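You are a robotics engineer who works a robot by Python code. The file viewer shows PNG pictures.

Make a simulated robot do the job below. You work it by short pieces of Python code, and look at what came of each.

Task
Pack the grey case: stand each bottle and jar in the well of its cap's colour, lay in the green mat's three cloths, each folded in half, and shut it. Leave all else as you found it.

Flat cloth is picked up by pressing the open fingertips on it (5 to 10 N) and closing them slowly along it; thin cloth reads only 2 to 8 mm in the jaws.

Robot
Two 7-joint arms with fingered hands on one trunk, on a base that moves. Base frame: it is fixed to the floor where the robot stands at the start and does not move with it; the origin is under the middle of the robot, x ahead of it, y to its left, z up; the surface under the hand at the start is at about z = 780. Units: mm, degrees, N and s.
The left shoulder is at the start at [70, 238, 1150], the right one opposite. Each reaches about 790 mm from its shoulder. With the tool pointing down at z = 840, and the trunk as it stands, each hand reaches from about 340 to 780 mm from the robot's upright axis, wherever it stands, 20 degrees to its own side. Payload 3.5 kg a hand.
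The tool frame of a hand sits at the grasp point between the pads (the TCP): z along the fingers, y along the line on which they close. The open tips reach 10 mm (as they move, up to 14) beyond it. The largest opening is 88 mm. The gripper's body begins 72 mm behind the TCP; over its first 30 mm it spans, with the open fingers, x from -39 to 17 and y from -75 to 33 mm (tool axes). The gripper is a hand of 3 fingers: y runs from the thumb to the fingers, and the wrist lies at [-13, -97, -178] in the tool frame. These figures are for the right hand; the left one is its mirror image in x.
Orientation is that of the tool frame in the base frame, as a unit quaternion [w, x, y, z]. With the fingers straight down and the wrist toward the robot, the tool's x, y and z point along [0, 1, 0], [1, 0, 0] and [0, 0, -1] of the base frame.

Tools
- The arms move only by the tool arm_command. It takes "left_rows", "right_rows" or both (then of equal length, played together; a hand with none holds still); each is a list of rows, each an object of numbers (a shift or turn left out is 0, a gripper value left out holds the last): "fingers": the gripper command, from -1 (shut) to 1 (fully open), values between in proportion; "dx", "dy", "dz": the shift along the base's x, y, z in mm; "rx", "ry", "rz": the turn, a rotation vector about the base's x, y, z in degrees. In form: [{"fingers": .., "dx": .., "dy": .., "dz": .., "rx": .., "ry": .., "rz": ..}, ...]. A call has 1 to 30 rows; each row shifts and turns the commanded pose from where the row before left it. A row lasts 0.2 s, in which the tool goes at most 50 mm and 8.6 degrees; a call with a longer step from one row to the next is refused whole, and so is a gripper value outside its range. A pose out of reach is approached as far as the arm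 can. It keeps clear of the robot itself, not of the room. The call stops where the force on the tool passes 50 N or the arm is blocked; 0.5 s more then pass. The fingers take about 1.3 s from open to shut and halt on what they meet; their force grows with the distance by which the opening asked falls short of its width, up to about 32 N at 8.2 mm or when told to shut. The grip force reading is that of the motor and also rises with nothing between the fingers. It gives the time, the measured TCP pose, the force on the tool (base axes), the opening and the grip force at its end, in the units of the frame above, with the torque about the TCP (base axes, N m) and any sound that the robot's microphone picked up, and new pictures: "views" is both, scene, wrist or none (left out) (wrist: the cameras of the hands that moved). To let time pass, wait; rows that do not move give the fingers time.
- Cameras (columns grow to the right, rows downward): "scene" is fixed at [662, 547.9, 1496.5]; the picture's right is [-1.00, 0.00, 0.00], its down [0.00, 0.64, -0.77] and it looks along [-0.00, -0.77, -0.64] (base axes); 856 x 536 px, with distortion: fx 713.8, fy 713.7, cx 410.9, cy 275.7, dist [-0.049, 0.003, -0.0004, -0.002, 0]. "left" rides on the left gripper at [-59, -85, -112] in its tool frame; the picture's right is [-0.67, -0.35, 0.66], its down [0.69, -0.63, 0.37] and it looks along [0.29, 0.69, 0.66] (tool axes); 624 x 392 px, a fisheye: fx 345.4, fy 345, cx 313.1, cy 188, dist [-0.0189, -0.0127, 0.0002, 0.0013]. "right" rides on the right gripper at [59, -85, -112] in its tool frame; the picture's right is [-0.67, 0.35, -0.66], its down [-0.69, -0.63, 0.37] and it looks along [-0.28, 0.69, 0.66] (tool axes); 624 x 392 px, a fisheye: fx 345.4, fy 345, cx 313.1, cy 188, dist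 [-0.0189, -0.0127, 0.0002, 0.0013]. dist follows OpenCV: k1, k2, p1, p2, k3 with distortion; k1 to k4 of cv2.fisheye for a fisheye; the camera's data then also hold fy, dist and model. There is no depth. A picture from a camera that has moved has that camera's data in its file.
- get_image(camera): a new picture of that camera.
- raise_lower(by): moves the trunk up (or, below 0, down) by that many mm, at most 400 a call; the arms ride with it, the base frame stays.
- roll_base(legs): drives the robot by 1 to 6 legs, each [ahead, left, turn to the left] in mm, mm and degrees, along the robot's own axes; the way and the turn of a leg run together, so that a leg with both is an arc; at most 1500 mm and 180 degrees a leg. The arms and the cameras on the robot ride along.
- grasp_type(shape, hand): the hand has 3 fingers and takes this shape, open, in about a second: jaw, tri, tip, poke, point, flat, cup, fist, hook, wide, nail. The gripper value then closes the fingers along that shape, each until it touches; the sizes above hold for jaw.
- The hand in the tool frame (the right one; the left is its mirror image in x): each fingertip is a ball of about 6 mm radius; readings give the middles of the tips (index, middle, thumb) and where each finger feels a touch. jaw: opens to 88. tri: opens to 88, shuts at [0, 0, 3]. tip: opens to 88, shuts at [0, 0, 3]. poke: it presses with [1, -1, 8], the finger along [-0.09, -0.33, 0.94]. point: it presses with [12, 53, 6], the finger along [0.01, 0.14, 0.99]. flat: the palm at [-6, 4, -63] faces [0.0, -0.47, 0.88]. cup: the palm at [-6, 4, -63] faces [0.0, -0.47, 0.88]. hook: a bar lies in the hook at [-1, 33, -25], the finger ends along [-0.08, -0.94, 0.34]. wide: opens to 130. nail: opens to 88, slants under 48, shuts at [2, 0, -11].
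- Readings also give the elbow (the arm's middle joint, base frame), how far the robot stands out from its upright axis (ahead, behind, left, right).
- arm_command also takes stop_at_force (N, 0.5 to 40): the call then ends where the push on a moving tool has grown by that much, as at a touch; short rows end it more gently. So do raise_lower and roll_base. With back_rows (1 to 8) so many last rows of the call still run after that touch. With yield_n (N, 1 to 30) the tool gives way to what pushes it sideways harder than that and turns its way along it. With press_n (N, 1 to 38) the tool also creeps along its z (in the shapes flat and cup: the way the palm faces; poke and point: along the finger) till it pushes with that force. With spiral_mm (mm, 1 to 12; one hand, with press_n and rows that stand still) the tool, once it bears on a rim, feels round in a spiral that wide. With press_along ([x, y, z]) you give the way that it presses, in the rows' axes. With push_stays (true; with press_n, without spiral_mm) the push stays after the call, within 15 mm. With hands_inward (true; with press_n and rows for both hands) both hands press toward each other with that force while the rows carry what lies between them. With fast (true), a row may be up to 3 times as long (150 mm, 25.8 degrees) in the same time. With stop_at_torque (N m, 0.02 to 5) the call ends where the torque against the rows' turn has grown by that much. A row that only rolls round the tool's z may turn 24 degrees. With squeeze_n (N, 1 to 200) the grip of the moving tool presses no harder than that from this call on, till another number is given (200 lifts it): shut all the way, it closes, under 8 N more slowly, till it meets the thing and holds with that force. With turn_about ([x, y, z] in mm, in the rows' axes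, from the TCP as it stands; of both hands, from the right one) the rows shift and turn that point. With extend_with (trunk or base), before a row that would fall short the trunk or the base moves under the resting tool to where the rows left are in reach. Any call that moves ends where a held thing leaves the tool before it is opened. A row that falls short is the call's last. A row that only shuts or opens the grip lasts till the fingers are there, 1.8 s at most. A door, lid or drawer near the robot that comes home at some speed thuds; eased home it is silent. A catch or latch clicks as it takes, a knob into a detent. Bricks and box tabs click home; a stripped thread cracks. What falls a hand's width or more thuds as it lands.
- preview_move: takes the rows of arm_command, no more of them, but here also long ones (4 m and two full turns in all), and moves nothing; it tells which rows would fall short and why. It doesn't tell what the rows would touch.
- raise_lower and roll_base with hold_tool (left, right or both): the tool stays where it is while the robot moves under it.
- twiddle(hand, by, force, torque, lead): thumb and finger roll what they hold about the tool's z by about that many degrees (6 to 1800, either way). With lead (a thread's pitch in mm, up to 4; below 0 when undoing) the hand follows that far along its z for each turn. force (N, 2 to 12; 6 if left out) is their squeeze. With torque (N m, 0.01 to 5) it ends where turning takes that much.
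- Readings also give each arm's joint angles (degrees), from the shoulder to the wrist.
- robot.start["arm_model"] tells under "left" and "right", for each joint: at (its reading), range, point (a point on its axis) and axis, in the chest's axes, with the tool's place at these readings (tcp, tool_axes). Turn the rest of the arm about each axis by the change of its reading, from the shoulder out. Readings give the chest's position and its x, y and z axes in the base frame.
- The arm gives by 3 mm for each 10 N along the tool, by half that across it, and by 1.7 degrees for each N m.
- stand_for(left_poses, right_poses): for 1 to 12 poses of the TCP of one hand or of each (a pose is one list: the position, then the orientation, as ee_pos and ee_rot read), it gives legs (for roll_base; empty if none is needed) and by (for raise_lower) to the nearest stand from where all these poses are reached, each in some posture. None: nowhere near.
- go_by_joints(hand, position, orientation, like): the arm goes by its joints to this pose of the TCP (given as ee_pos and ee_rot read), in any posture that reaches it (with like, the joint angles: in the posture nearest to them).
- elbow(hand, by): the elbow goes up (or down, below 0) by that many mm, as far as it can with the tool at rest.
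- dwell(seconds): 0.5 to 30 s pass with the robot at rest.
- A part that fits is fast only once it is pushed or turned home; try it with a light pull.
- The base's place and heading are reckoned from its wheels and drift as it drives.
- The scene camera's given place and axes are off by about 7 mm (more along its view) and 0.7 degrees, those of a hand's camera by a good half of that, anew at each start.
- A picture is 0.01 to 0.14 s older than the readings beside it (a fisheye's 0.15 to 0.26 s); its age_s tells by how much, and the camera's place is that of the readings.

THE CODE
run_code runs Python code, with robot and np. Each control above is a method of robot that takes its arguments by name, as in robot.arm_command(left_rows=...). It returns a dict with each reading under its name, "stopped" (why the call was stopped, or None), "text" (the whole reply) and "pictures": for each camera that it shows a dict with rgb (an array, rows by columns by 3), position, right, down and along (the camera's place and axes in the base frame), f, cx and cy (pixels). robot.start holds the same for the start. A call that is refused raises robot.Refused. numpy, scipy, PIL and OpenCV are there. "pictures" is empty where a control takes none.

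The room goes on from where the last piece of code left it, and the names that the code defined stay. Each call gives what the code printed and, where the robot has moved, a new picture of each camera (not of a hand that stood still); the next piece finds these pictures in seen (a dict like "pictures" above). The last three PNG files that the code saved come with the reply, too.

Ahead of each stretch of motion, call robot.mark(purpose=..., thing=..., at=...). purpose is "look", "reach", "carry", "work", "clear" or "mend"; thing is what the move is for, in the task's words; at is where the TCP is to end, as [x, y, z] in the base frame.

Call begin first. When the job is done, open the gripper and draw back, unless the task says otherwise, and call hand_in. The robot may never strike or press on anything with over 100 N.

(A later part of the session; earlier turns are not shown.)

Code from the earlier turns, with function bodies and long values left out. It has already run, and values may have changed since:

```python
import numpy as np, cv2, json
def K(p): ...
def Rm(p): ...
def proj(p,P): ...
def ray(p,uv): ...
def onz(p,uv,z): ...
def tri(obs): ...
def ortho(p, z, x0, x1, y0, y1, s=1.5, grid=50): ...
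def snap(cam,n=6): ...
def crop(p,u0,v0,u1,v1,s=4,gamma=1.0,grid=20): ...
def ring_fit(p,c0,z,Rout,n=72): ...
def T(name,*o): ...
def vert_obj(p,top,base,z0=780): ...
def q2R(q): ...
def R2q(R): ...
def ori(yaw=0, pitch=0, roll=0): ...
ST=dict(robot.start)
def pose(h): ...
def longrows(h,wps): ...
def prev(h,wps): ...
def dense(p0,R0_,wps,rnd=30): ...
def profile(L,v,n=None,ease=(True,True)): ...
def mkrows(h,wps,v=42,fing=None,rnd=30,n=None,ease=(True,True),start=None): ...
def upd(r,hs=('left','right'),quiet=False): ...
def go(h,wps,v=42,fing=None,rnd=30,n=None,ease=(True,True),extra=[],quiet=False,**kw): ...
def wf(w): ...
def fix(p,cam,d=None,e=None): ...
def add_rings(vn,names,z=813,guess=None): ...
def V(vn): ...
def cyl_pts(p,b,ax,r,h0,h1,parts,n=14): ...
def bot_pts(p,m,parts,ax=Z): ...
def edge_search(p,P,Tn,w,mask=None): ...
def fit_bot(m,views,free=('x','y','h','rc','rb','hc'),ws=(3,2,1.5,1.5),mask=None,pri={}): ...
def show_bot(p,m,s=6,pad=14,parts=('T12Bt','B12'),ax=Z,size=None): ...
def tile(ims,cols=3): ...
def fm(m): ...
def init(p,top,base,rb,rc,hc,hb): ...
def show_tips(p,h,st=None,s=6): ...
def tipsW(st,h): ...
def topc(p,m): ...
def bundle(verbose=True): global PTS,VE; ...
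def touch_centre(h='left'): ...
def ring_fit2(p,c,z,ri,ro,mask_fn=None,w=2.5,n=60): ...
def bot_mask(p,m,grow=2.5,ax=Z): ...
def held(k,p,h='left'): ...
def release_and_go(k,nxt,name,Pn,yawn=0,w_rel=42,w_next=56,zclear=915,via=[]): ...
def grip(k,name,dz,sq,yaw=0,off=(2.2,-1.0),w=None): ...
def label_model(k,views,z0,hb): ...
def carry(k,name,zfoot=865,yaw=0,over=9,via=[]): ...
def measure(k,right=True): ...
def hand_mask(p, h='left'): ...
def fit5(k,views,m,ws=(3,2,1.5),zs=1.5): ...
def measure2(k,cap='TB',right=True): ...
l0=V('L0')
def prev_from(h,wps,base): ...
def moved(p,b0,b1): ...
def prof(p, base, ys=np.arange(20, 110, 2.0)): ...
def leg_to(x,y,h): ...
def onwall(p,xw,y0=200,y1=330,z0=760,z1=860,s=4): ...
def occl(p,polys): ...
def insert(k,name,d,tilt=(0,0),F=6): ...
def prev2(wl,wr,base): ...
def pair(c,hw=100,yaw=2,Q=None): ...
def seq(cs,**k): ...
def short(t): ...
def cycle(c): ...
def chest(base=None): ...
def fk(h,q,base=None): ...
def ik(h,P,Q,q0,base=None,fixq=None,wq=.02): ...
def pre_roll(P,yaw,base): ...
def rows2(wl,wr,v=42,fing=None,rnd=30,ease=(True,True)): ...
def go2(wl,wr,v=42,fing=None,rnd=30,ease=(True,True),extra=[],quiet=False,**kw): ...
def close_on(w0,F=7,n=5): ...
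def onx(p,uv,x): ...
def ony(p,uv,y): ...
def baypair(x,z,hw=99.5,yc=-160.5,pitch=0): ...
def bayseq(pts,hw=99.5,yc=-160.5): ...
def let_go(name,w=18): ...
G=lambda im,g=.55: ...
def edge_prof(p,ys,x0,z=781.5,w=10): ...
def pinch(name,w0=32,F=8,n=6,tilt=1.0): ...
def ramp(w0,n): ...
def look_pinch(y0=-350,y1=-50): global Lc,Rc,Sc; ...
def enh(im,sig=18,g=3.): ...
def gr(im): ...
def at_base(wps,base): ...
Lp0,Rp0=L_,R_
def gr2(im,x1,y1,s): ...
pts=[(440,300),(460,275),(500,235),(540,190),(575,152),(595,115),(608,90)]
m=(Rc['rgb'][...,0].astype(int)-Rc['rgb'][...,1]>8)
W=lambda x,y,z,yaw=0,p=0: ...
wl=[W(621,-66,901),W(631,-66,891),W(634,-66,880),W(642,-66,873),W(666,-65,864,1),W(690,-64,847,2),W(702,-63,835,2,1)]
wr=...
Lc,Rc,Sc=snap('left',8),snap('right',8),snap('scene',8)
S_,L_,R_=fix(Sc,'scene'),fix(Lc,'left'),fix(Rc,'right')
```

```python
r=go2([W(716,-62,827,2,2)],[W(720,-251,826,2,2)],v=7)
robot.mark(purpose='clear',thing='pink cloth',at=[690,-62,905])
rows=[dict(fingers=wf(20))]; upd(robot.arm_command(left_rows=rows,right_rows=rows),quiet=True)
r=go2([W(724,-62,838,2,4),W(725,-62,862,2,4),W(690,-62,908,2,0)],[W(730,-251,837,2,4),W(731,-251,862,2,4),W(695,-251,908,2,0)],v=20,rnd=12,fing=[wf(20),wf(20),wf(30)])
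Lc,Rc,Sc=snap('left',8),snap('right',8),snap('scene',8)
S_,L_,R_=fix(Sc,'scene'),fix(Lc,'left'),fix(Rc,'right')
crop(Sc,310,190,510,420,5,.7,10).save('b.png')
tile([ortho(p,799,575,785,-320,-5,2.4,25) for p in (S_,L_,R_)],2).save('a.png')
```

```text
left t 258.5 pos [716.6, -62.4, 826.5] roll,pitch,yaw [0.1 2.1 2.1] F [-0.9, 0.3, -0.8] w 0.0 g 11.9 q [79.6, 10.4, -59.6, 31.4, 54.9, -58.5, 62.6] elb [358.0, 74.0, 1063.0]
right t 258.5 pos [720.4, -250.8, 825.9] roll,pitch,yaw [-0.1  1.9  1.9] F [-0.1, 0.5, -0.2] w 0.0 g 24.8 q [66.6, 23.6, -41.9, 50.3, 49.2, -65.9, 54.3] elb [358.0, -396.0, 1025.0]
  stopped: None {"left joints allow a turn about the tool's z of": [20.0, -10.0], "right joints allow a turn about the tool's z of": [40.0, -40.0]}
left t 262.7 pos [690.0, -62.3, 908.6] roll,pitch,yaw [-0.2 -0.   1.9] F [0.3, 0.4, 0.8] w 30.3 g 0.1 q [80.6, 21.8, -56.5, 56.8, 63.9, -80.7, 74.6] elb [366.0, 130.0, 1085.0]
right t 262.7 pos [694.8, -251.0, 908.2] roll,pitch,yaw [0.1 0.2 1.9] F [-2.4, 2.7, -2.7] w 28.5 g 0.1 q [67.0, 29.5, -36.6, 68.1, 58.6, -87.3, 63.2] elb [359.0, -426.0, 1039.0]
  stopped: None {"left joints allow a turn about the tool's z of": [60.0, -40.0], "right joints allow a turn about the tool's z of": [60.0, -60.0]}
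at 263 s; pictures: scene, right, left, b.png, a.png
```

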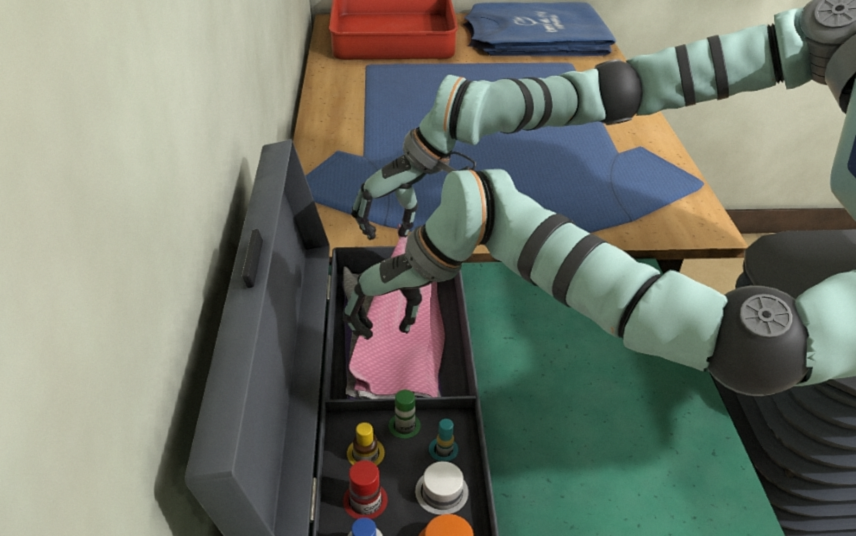

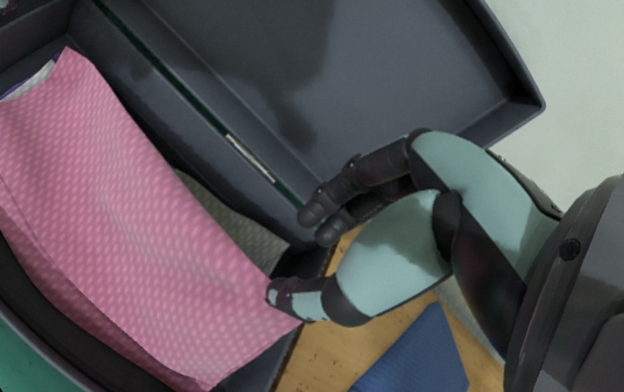

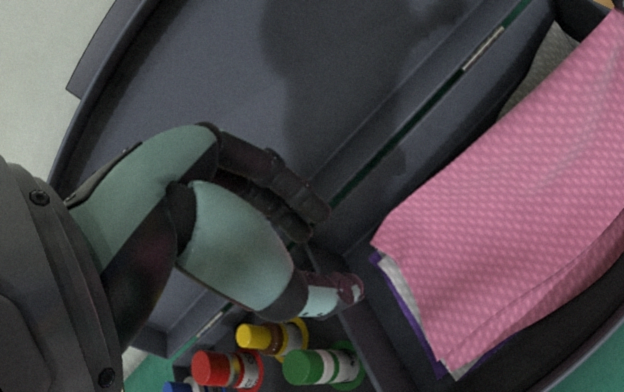

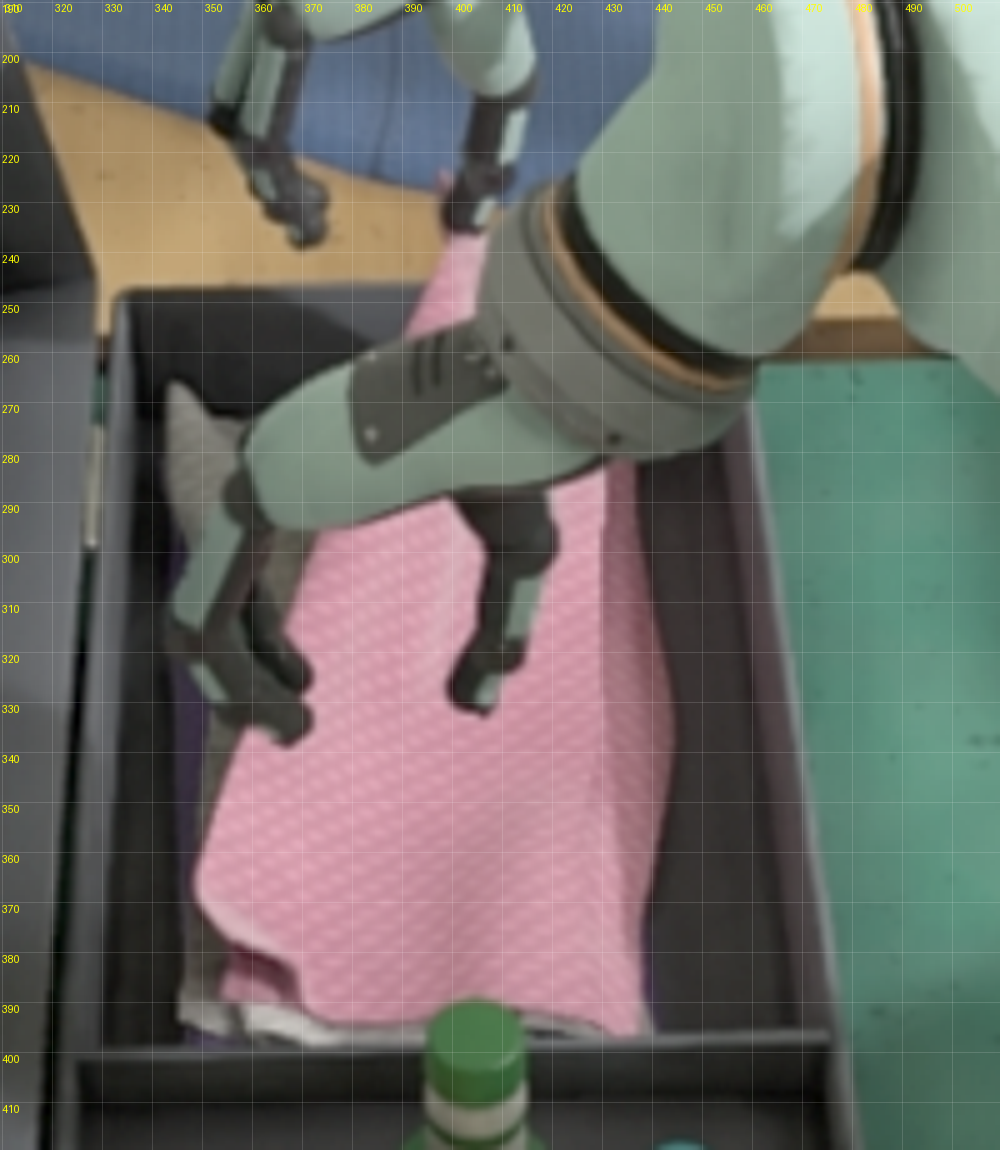

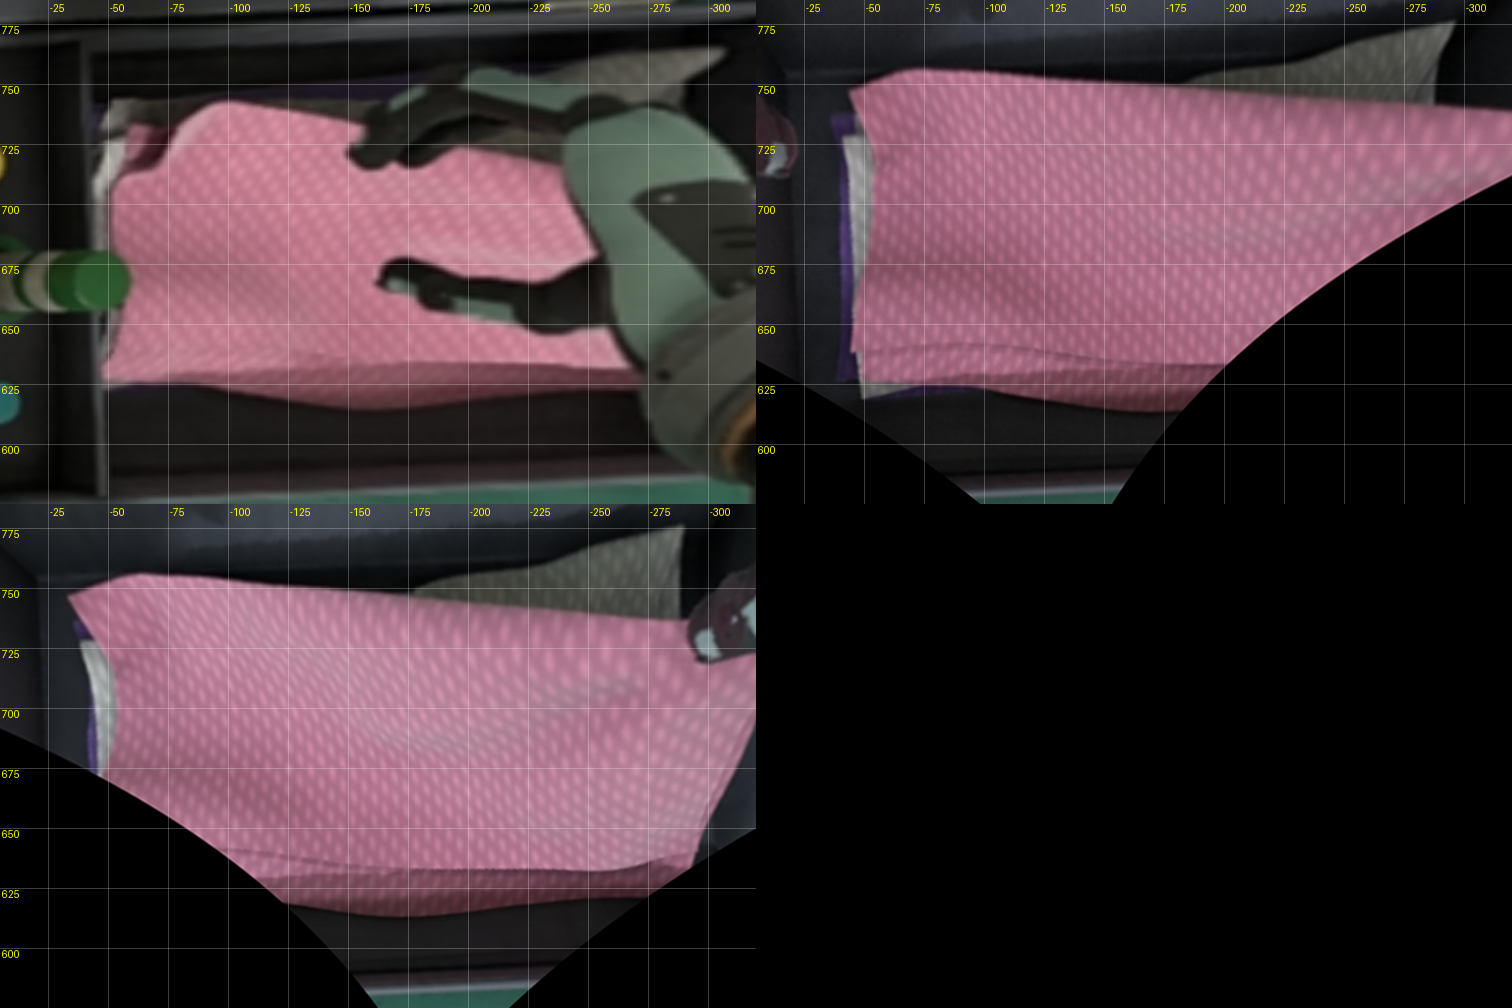

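```python
Lc,Rc,Sc=snap('left',16),snap('right',16),snap('scene',16)
tile([crop(Rc,240,255,350,345,7,.6,0),crop(Sc,380,205,435,250,14,.6,0),crop(Lc,569,0,624,45,14,.6,0)],2).save('a.png')
print(np.round(tipsW(ST,'right'),1),ST['right_fingertips'],ST['text'])
```

```text
[[ 715.5 -244.6  905.9]
 [ 715.7 -259.3  904.4]
 [ 672.7 -250.9  905.2]] [[5.7, 20.9, 2.4], [-9.0, 20.6, 3.9], [0.8, -22.1, 2.9]] t: 262.7
left_ee_pos: [690.0, -62.3, 908.6]
left_ee_rot: [0.001, 0.695, 0.719, -0.001]
left_force: [0.3, 0.4, 0.8]
left_torque: [-0.1, -0.09, -0.19]
left_width: 30.3
left_gripper_force: 0.1
left_shape: jaw
left_fingertips: [[-5.0, 21.1, 2.4], [8.7, 21.1, 3.4], [0.3, -21.7, 2.2]]
left_joint angles: [80.6, 21.8, -56.5, 56.8, 63.9, -80.7, 74.6]
left_elbow: [366.0, 130.0, 1085.0]
right_ee_pos: [694.8, -251.0, 908.2]
right_ee_rot: [0.001, 0.695, 0.719, 0.002]
right_force: [-2.4, 2.7, -2.7]
right_torque: [-0.25, -0.51, -0.1]
right_width: 28.5
right_gripper_force: 0.1
right_shape: jaw
right_fingertips: [[5.7, 20.9, 2.4], [-9.0, 20.6, 3.9], [0.8, -22.1, 2.9]]
right_joint angles: [67.0, 29.5, -36.6, 68.1, 58.6, -87.3, 63.2]
right_elbow: [359.0, -426.0, 1039.0]
left joints allow a turn about the tool's z of: [60.0, -40.0]
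right joints allow a turn about the tool's z of: [60.0, -60.0]
trunk travel left (down, up): [-226.0, 228.0]
robot x, y, heading: [10.1, -125.1, 1.8]
stands out: [740.0, 250.0, 320.0, 390.0]
chest position: [25.0, -127.1, 1149.2]
chest axes: [[0.9892, 0.0328, -0.1427], [-0.0331, 0.9995, 0.0004], [0.1427, 0.0043, 0.9898]]
at 265 s; pictures: a.png
```

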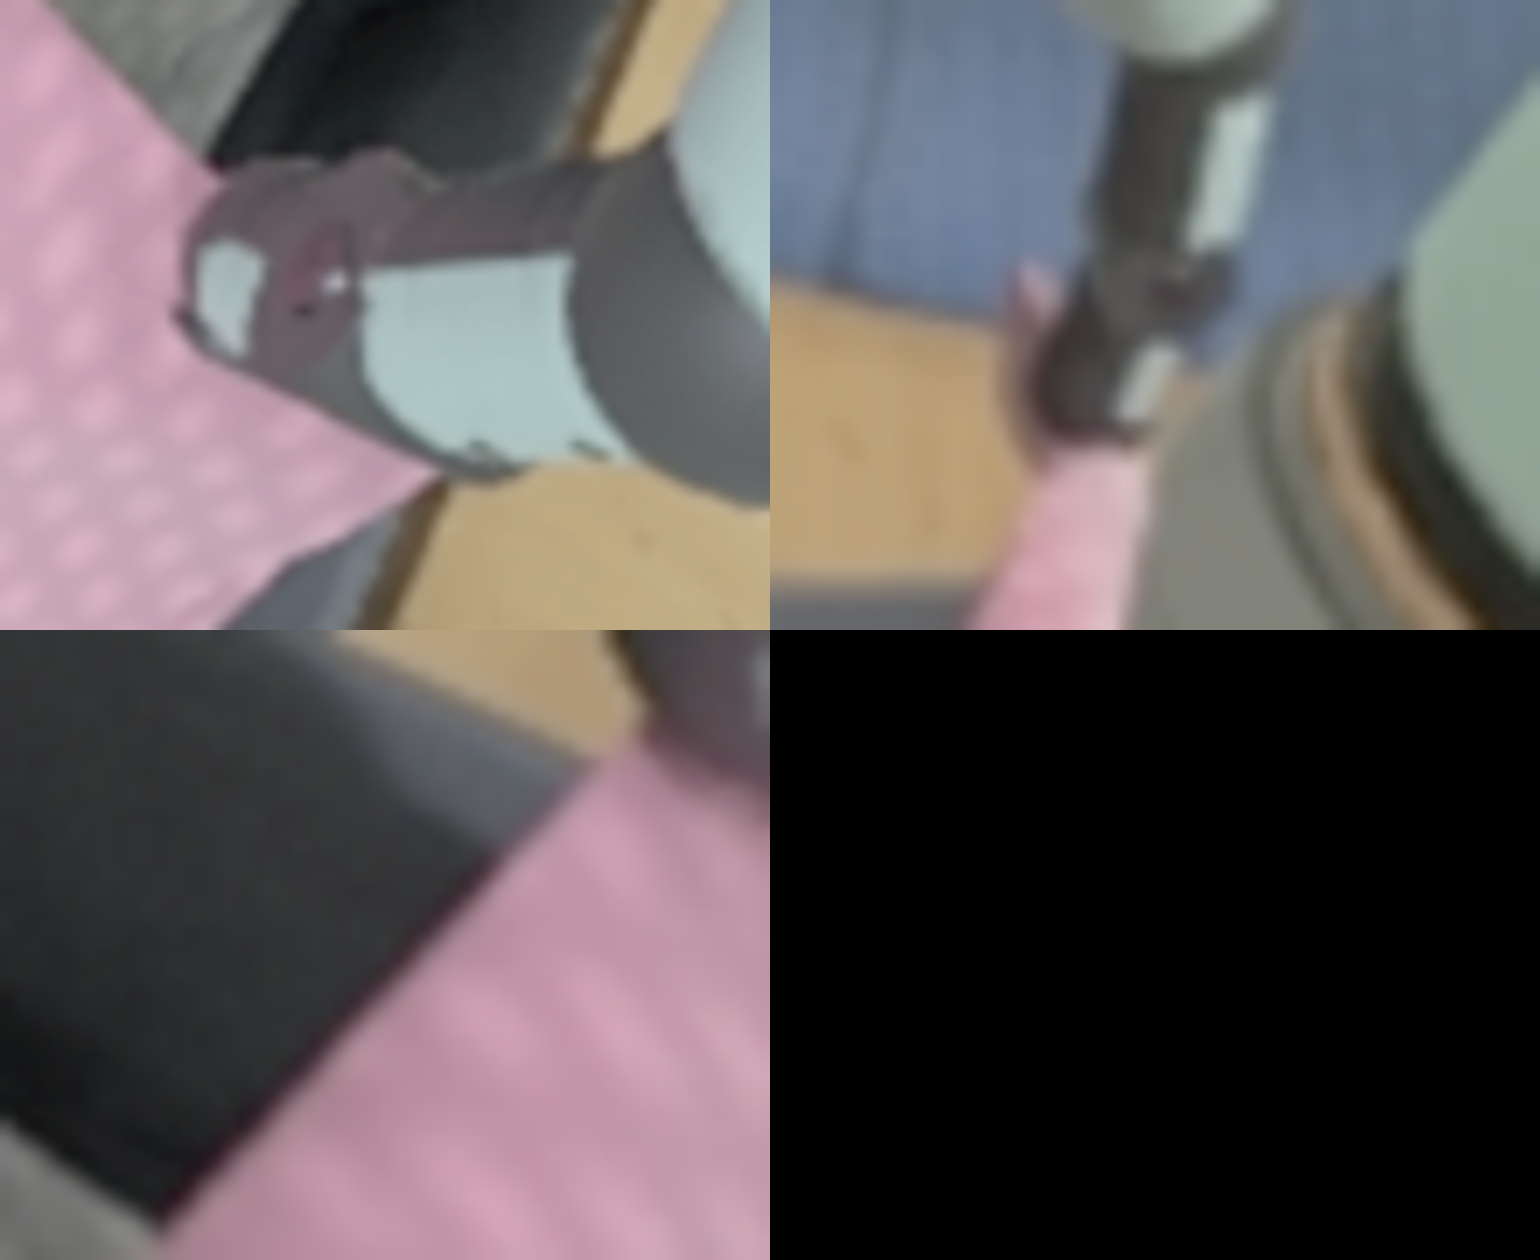

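```python
robot.mark(purpose='mend',thing='pink cloth',at=[747,-251,853])
wr=[W(725,-251,885,2,-2),W(747,-251,853,2,-4)]
print(robot.preview_move(right_rows=longrows('right',wr))['text'][:200])
rows=mkrows('right',wr,v=12,rnd=20)
for i,x in enumerate(rows): x['fingers']=wf(30+30*(i+1)/len(rows))
r=upd(robot.arm_command(right_rows=rows),('right',))
Lc,Rc,Sc=snap('left',8),snap('right',8),snap('scene',8)
crop(Sc,310,190,510,420,5,.7,10).save('b.png')
tile([crop(Rc,200,230,380,392,4,.6,0),crop(Lc,444,0,624,162,4,.6,0)],2).save('a.png')
print(np.round(tipsW(ST,'right'),1))
```

```text
right hand would fall short: row 2 (row 2: the arm is stretched; short by 3.0 mm and 0.0 degrees; the last pose is in reach with the trunk moved by -100.0 mm; with extend_with the robot looks for a pl
right t 267.1 pos [747.2, -250.5, 854.4] roll,pitch,yaw [-0.2 -3.6  2.1] F [-2.5, 1.5, 1.0] w 59.6 g 0.0 q [83.7, 13.0, -39.7, 12.7, 60.3, -58.1, 32.1] elb [381.0, -315.0, 1097.0]
  stopped: None {'right_touch': [None, [-5.6, 34.3, 8.7], None], "right joints allow a turn about the tool's z of": [10.0, 0.0]}
[[ 782.6 -244.4  846.9]
 [ 781.2 -258.1  849.2]
 [ 709.3 -251.9  853.3]]
at 267 s; pictures: scene, right, b.png, a.png
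```

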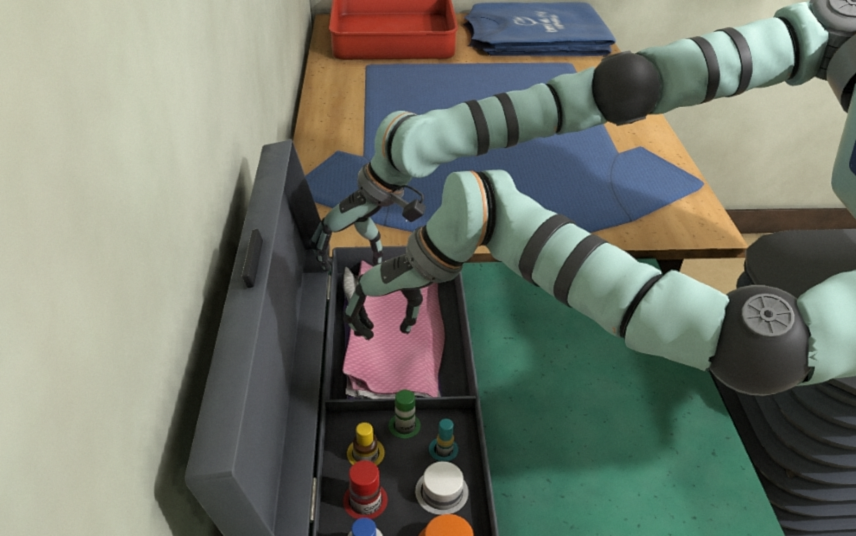

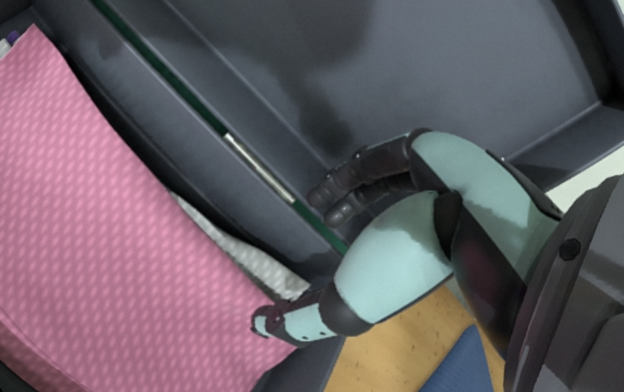

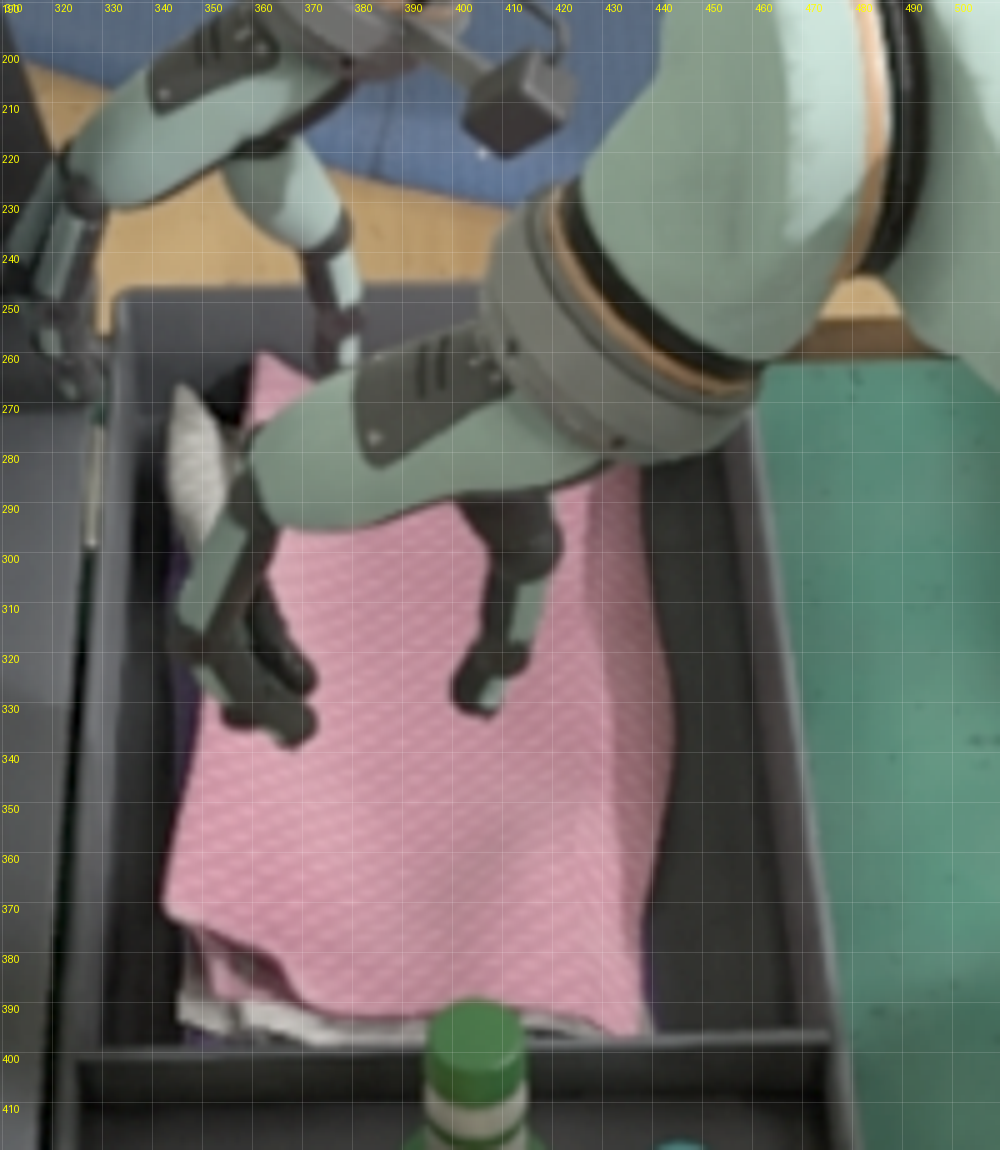

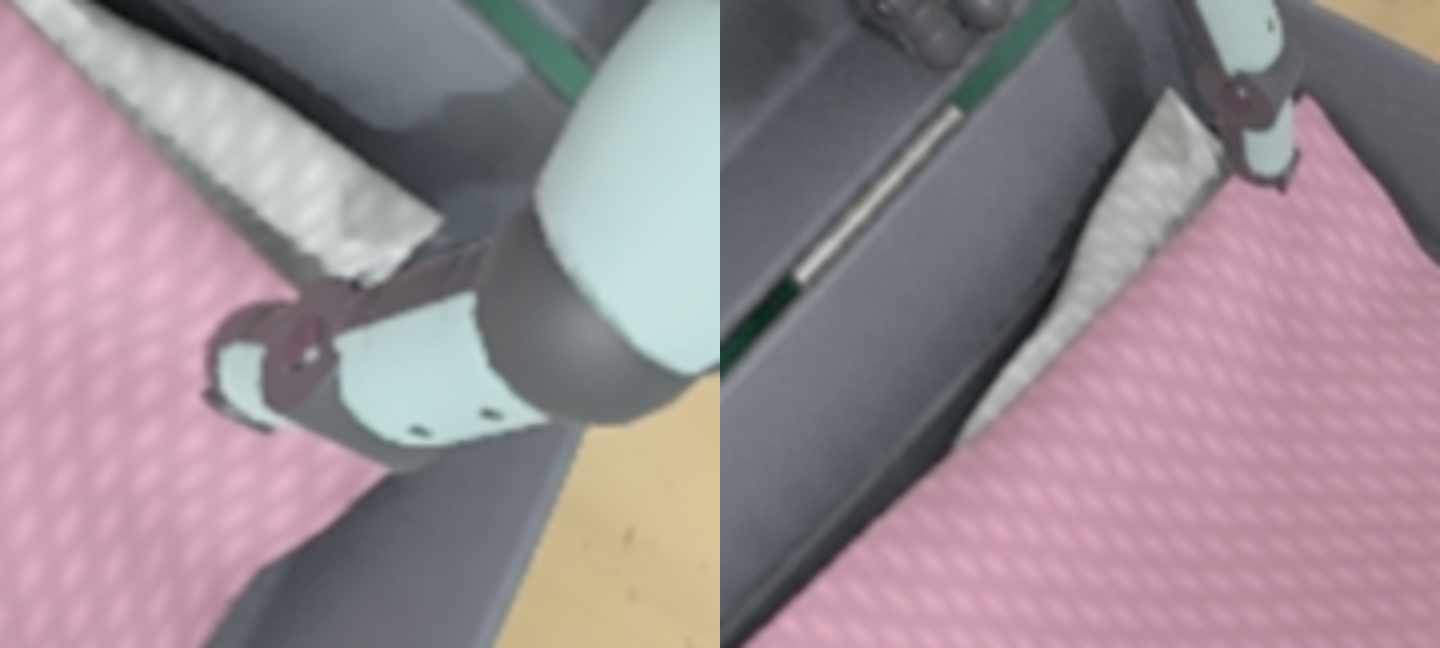

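```python
robot.mark(purpose='clear',thing='pink cloth',at=[690,-251,915])
r=go('right',[W(742,-251,874,2,-1),W(690,-251,915,2,0)],v=20,rnd=15)
Lc,Rc,Sc=snap('left',8),snap('right',8),snap('scene',8)
S_,L_,R_=fix(Sc,'scene'),fix(Lc,'left'),fix(Rc,'right')
crop(Sc,310,190,510,420,5,.7,10).save('b.png')
tile([ortho(p,799,575,785,-320,-5,2.4,25) for p in (S_,L_,R_)],2).save('a.png')
```

```text
right t 268.8 pos [687.4, -252.0, 915.4] roll,pitch,yaw [ 0.  -0.5  1.9] F [-2.9, -0.1, -1.6] w 61.0 g 0.0 q [68.1, 32.1, -39.9, 70.6, 62.4, -88.6, 66.3] elb [360.0, -436.0, 1048.0]
  stopped: None {"right joints allow a turn about the tool's z of": [70.0, -70.0]}
at 269 s; pictures: scene, right, b.png, a.png
```

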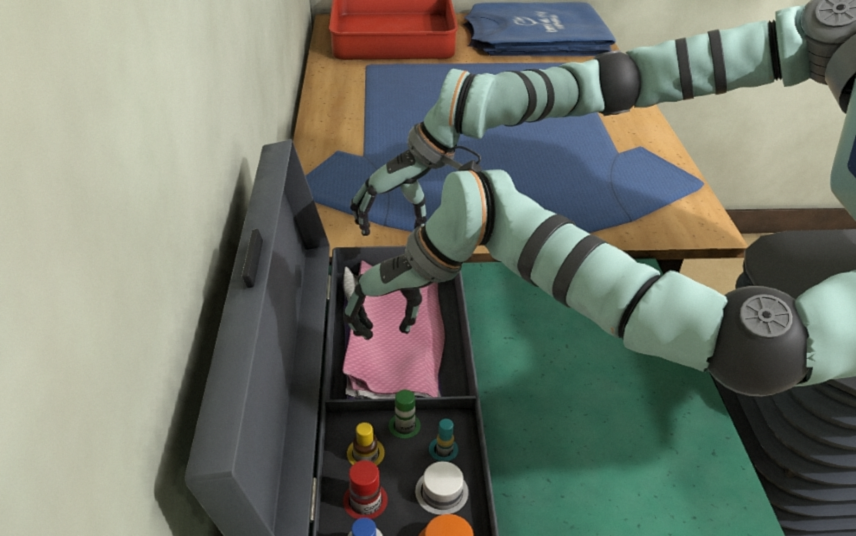

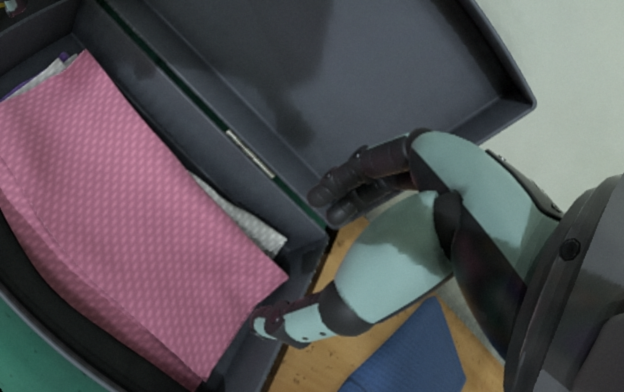

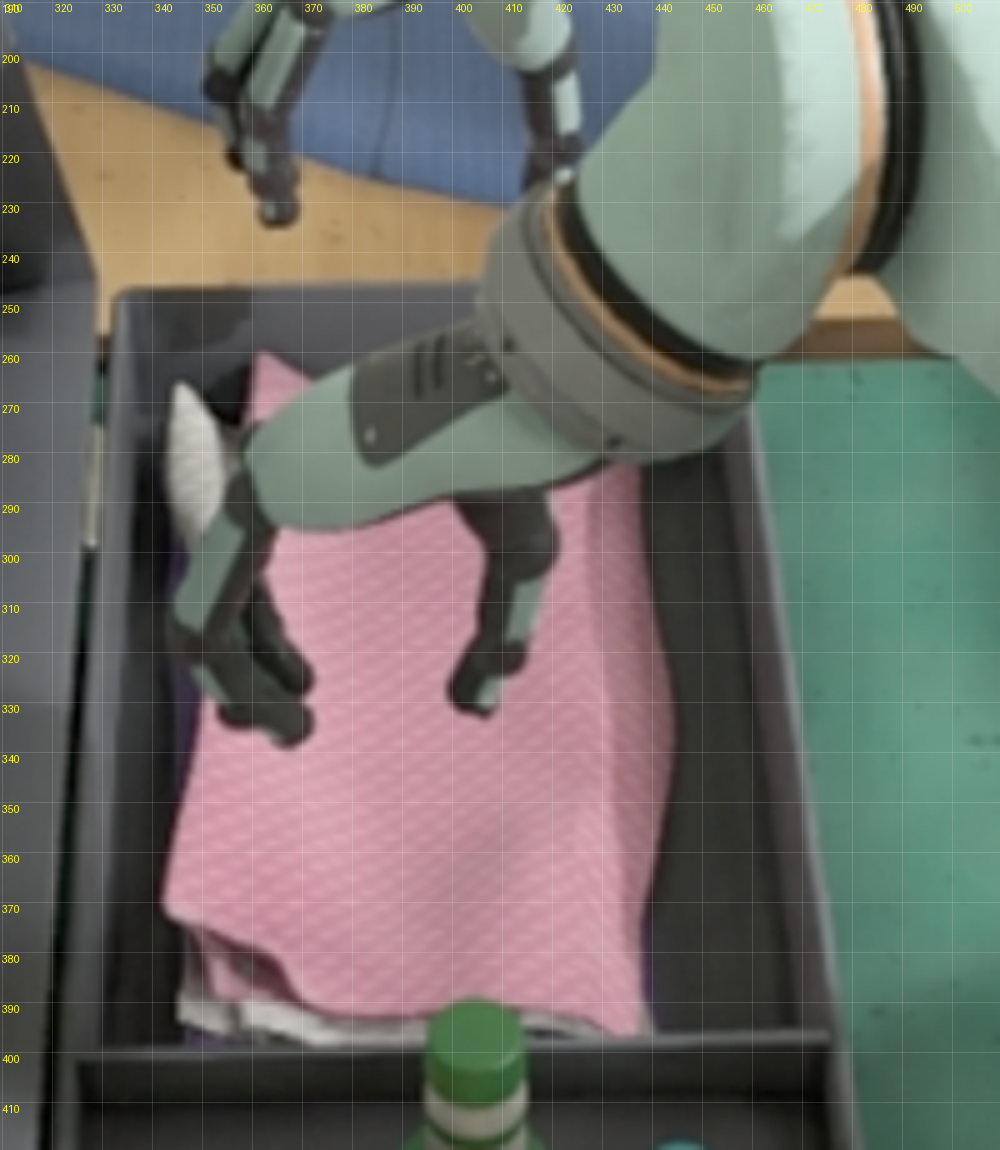

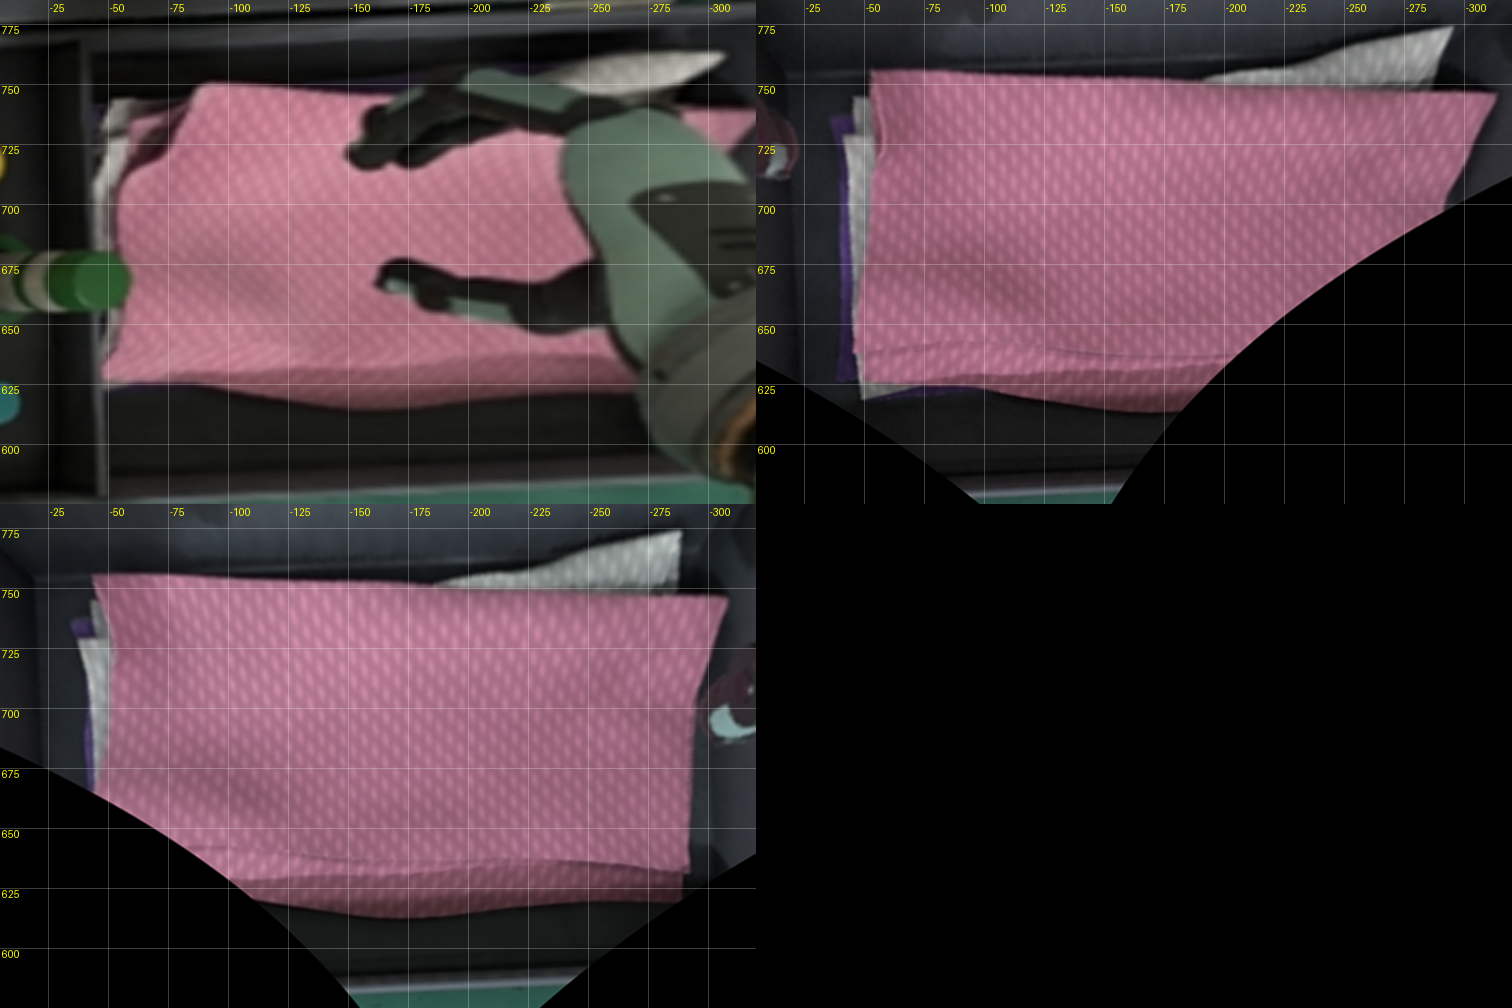

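```python
Lc,Rc,Sc=snap('left',16),snap('right',16),snap('scene',24)
S_,L_,R_=fix(Sc,'scene'),fix(Lc,'left'),fix(Rc,'right')
print('pink fold right end',tri([(S_,(361,260)),(R_,(288,277))]),'left end',tri([(S_,(342,371)),(R_,(85,50))]))
tile([crop(Sc,225,215,285,300,12,.55,5),crop(Lc,50,0,150,120,8,.6,10)],2).save('a.png')
crop(Sc,170,130,340,536,3,.6,10).save('b.png')
```

```text
pink fold right end (array([ 736.36355849, -300.97613155,  815.03323686]), [array([0.5, 0.6]), array([ 1.4, -0.5])]) left end (array([742.22844527, -62.41087795, 825.77367928]), [array([3.7, 2.1]), array([ 6.2, -2.9])])
at 269 s; pictures: a.png, b.png
```

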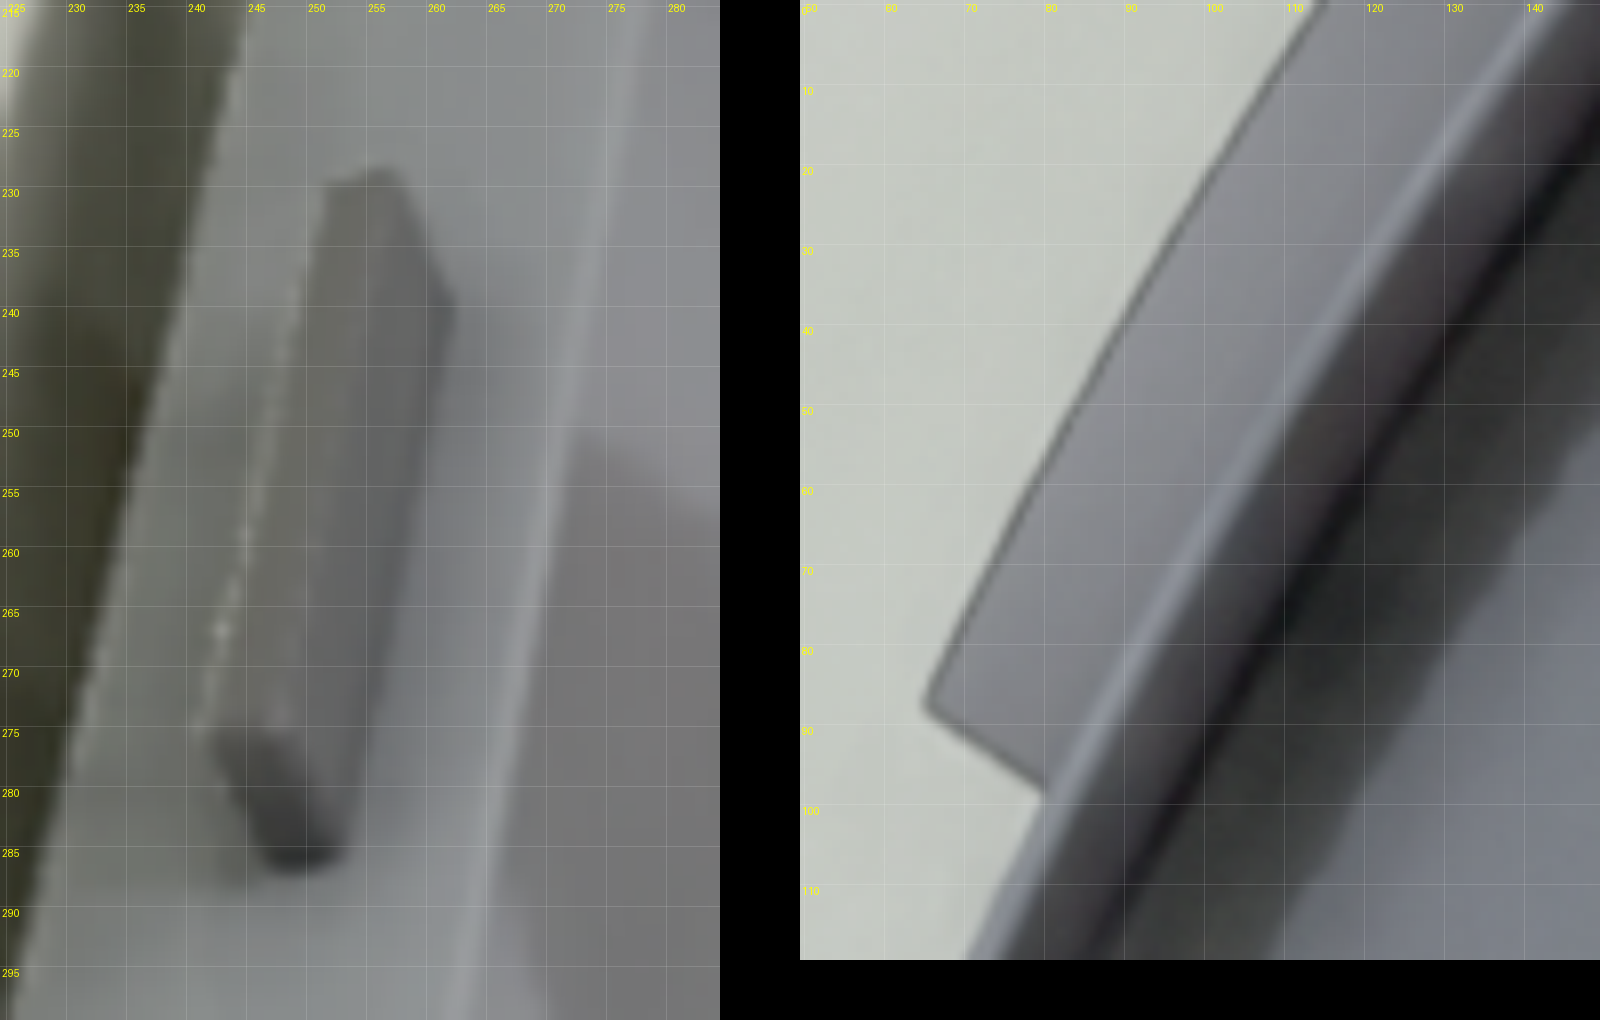

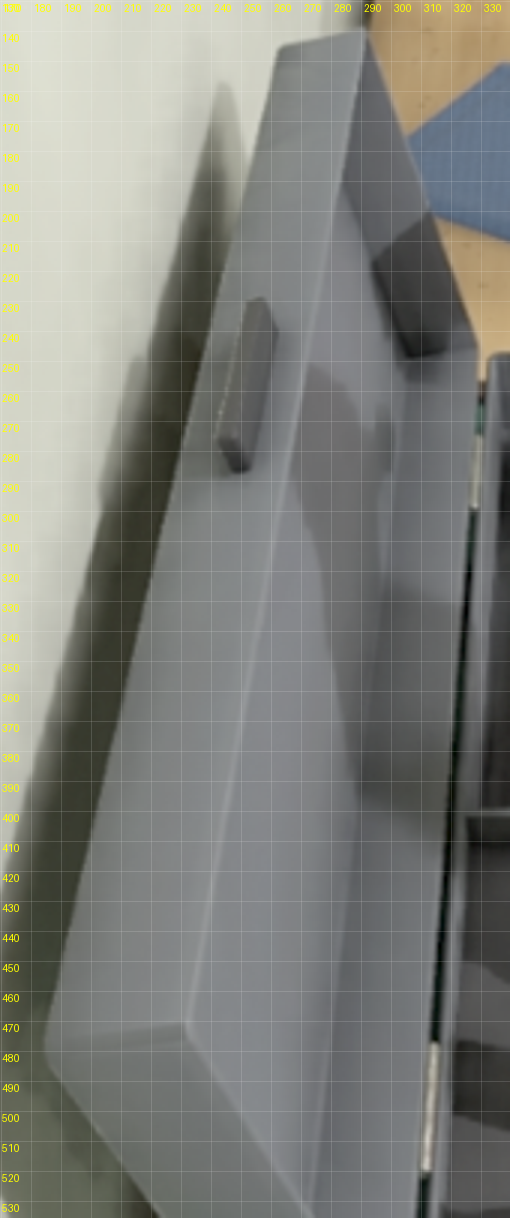

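```python
T,e=tri([(S_,(248,276)),(L_,(64.8,87.5))]); print('tab top-front-left',T,e)
H0=np.mean([PTS[k] for k in ('hl1','hl2','hr1','hr2')],0); ax=(PTS['hl1']+PTS['hl2']-PTS['hr1']-PTS['hr2']); ax[2]=0; ax/=np.linalg.norm(ax); print(H0,ax,np.degrees(np.arctan2(-ax[0],ax[1])))
fw=np.array([ax[1],-ax[0],0]); up=np.array([0,0,1.])
def hc(P): d=np.array(P)-H0; return np.array([d@fw,d@ax,d@up])
print('lidl',hc(PTS['lidl']),'lidr',hc(PTS['lidr']),'tab',hc(T))
def onplane(p,uv,n,P0):
    r=ray(p,uv)[0]; o=np.array(p['position']); return o+r*((P0-o)@n)/(r@n)
# left end plane / right end plane
for nm,uv,P0 in (('rim L',(231.5,471),PTS['lidl']),('top L',(184.5,478),PTS['lidl']),('rim R',(291.5,139),PTS['lidr']),('top R',(262.5,145.5),PTS['lidr']),
                 ('tab tf',(248,276),T),('tab tb',(241.8,275.7),T),('tab bf',(253.3,286.5),T),('tab bb',(246.5,287),T)):
    print(nm,np.round(hc(onplane(S_,uv,ax,P0)),1))
print('tab right end',np.round(hc(onplane(S_,(257.5,228.8),up,T)),1))
print('rim R by stereo',hc(tri([(S_,(291.5,139)),(R_,(536,104))])[0]),tri([(S_,(291.5,139)),(R_,(536,104))])[1])
# drift check: white fold tip etc
print('left tips',proj(S_,tipsW(ST,'left')),'right',proj(S_,tipsW(ST,'right')))
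```

```text
tab top-front-left [ 824.57265728   -1.99476524 1036.40275143] [array([-0.1, -0.2]), array([0.1, 0.3])]
[769.85748877 -44.40122727 837.50524842] [-0.04273374  0.9990865   0.        ] 2.4492090120424064
lidl [ 42.04872429 259.64523561 181.96484456] lidr [  41.9313249  -261.26655985  183.74171483] tab [ 56.47737289  40.02953955 198.89750301]
rim L [ 42.5 259.6 182.6]
top L [ 81.  259.6 174.6]
rim R [  41.3 -261.3  184.4]
top R [  81.2 -261.3  175.3]
tab tf [ 56.5  40.  198.6]
tab tb [ 62.6  40.  199.2]
tab bf [ 53.1  40.  184.5]
tab bb [ 60.   40.  184.1]
tab right end [ 56.8 -39.3 198.9]
rim R by stereo [  41.16467446 -259.15816781  184.81696579] [array([-0.1,  0.5]), array([0.9, 0.2])]
left tips [[368.62844241 325.54175569]
 [368.4793561  334.2888096 ]
 [404.69899948 327.95219107]] right [[366.07336892 232.20689151]
 [365.91202922 224.31592321]
 [419.46989019 228.04415688]]
at 269 s; pictures: none, as the robot has not moved
```

```python
YAW=2.45
def lidpose(th,p,r=200.,n=14.,s=15.):
    t=np.radians(th); Q=ori(YAW,p)
    P=H0+s*ax+(-r*np.cos(t)+n*np.sin(t))*fw+(r*np.sin(t)+n*np.cos(t))*up
    return P-Q.apply([0,0,3.]),Q
def pitch_of(th): return float(np.interp(th,[0,20,40,60,80,103],[65,55,43,28,13,5]))
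arc=[lidpose(th,pitch_of(th)) for th in (102.9,90,80,70,60,50,40,30,20,10,0)]
print([np.round(P) .tolist() for P,Q in arc])
pre=[(np.array([745,-28,1085.]),ori(YAW,10)),(np.array([824,-27,1065.]),ori(YAW,5))]
print(robot.start['stands out'],ST['robot x, y, heading'])
for b in (tuple(ST['robot x, y, heading']),(18,-90,-12),(18,-65,-18)):
    t=robot.preview_move(left_rows=longrows('left',at_base(pre+arc,b)))['text']
    print(b,t[:420],'\n')
```

```text
[[827.0, -27.0, 1032.0], [783.0, -29.0, 1040.0], [748.0, -30.0, 1040.0], [713.0, -32.0, 1033.0], [680.0, -33.0, 1020.0], [650.0, -35.0, 1002.0], [623.0, -36.0, 979.0], [601.0, -37.0, 952.0], [584.0, -37.0, 921.0], [572.0, -38.0, 888.0], [567.0, -38.0, 853.0]]
[590.0, 230.0, 470.0, 520.0] [10.1, -125.1, 1.8]
(10.1, -125.1, 1.8) left hand would fall short: row 2, 3, 4 (row 2: the arm is stretched; short by 57.0 mm and 4.0 degrees; another posture of the arm reaches the last pose; with extend_with the robot looks for a place from which the rows are in reach)
left fingertips at the last pose, as now bent (base frame): [[578.0, -42.0, 871.0], [578.0, -28.0, 871.0], [559.0, -38.0, 832.0]] 

(18, -90, -12) left hand would fall short: row 2, 3 (row 2: the arm is stretched; short by 5.0 mm and 0.0 degrees; another posture of the arm reaches the last pose; with extend_with the robot looks for a place from which the rows are in reach)
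left fingertips at the last pose, as now bent (base frame): [[543.0, 55.0, 871.0], [539.0, 68.0, 871.0], [523.0, 54.0, 832.0]] 

(18, -65, -18) every row is in reach
left fingertips at the last pose, as now bent (base frame): [[530.0, 86.0, 871.0], [524.0, 99.0, 871.0], [510.0, 83.0, 832.0]]
at 269 s; pictures: scene
```

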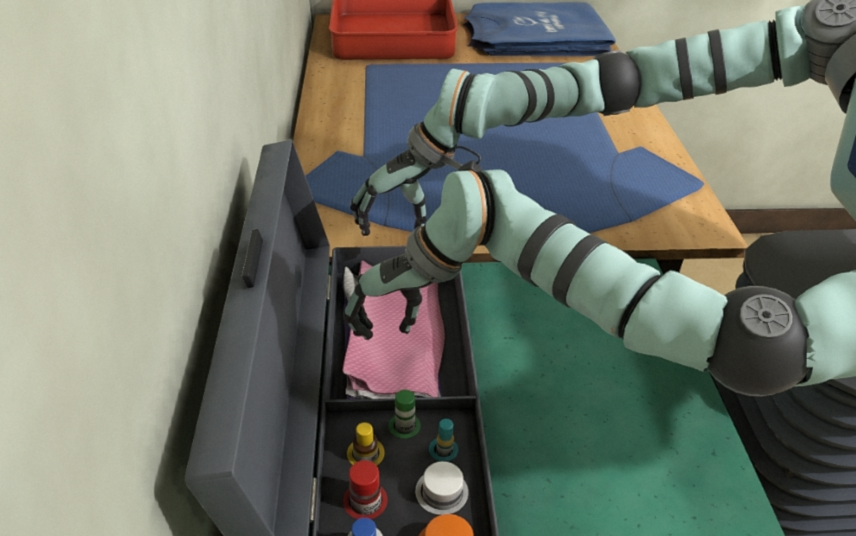

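```python
ims=[G(ortho(p,780,780,920,-380,560,1.5,25),.8) if False else ortho(p,780,780,920,-380,560,1.5,25) for p in (Rp0,Lp0,l0,S_)]
tile(ims,1).save('a.png')
crop(Sc,280,0,360,160,6,.8,10).save('b.png')
A=onz(S_,(735,233),0);B=onz(S_,(850,229),0); d=(B-A)/np.linalg.norm(B-A); print(A,B,np.degrees(np.arctan2(-d[1],-d[0])))
nn=np.array([-d[1],d[0],0]); 
for uv in ((311,3),(312,10)): print(onplane(S_,uv,nn,A))
for uv in ((315,15),(303,80),(294,135)): print('wood table back edge',onz(S_,uv,780))
```

```text
[ -494.09764485 -1478.82257669     0.        ] [ -934.77646858 -1509.90043877     0.        ] 4.033974531527036
[  932.76820729 -1378.19613909   830.8383374 ]
[  931.63543538 -1378.27602523   811.90098494]
wood table back edge [  931.48877023 -1428.43863012   780.        ]
wood table back edge [  914.07936809 -1009.69552006   780.        ]
wood table back edge [ 901.0905908  -750.26156872  780.        ]
at 269 s; pictures: a.png, b.png
```

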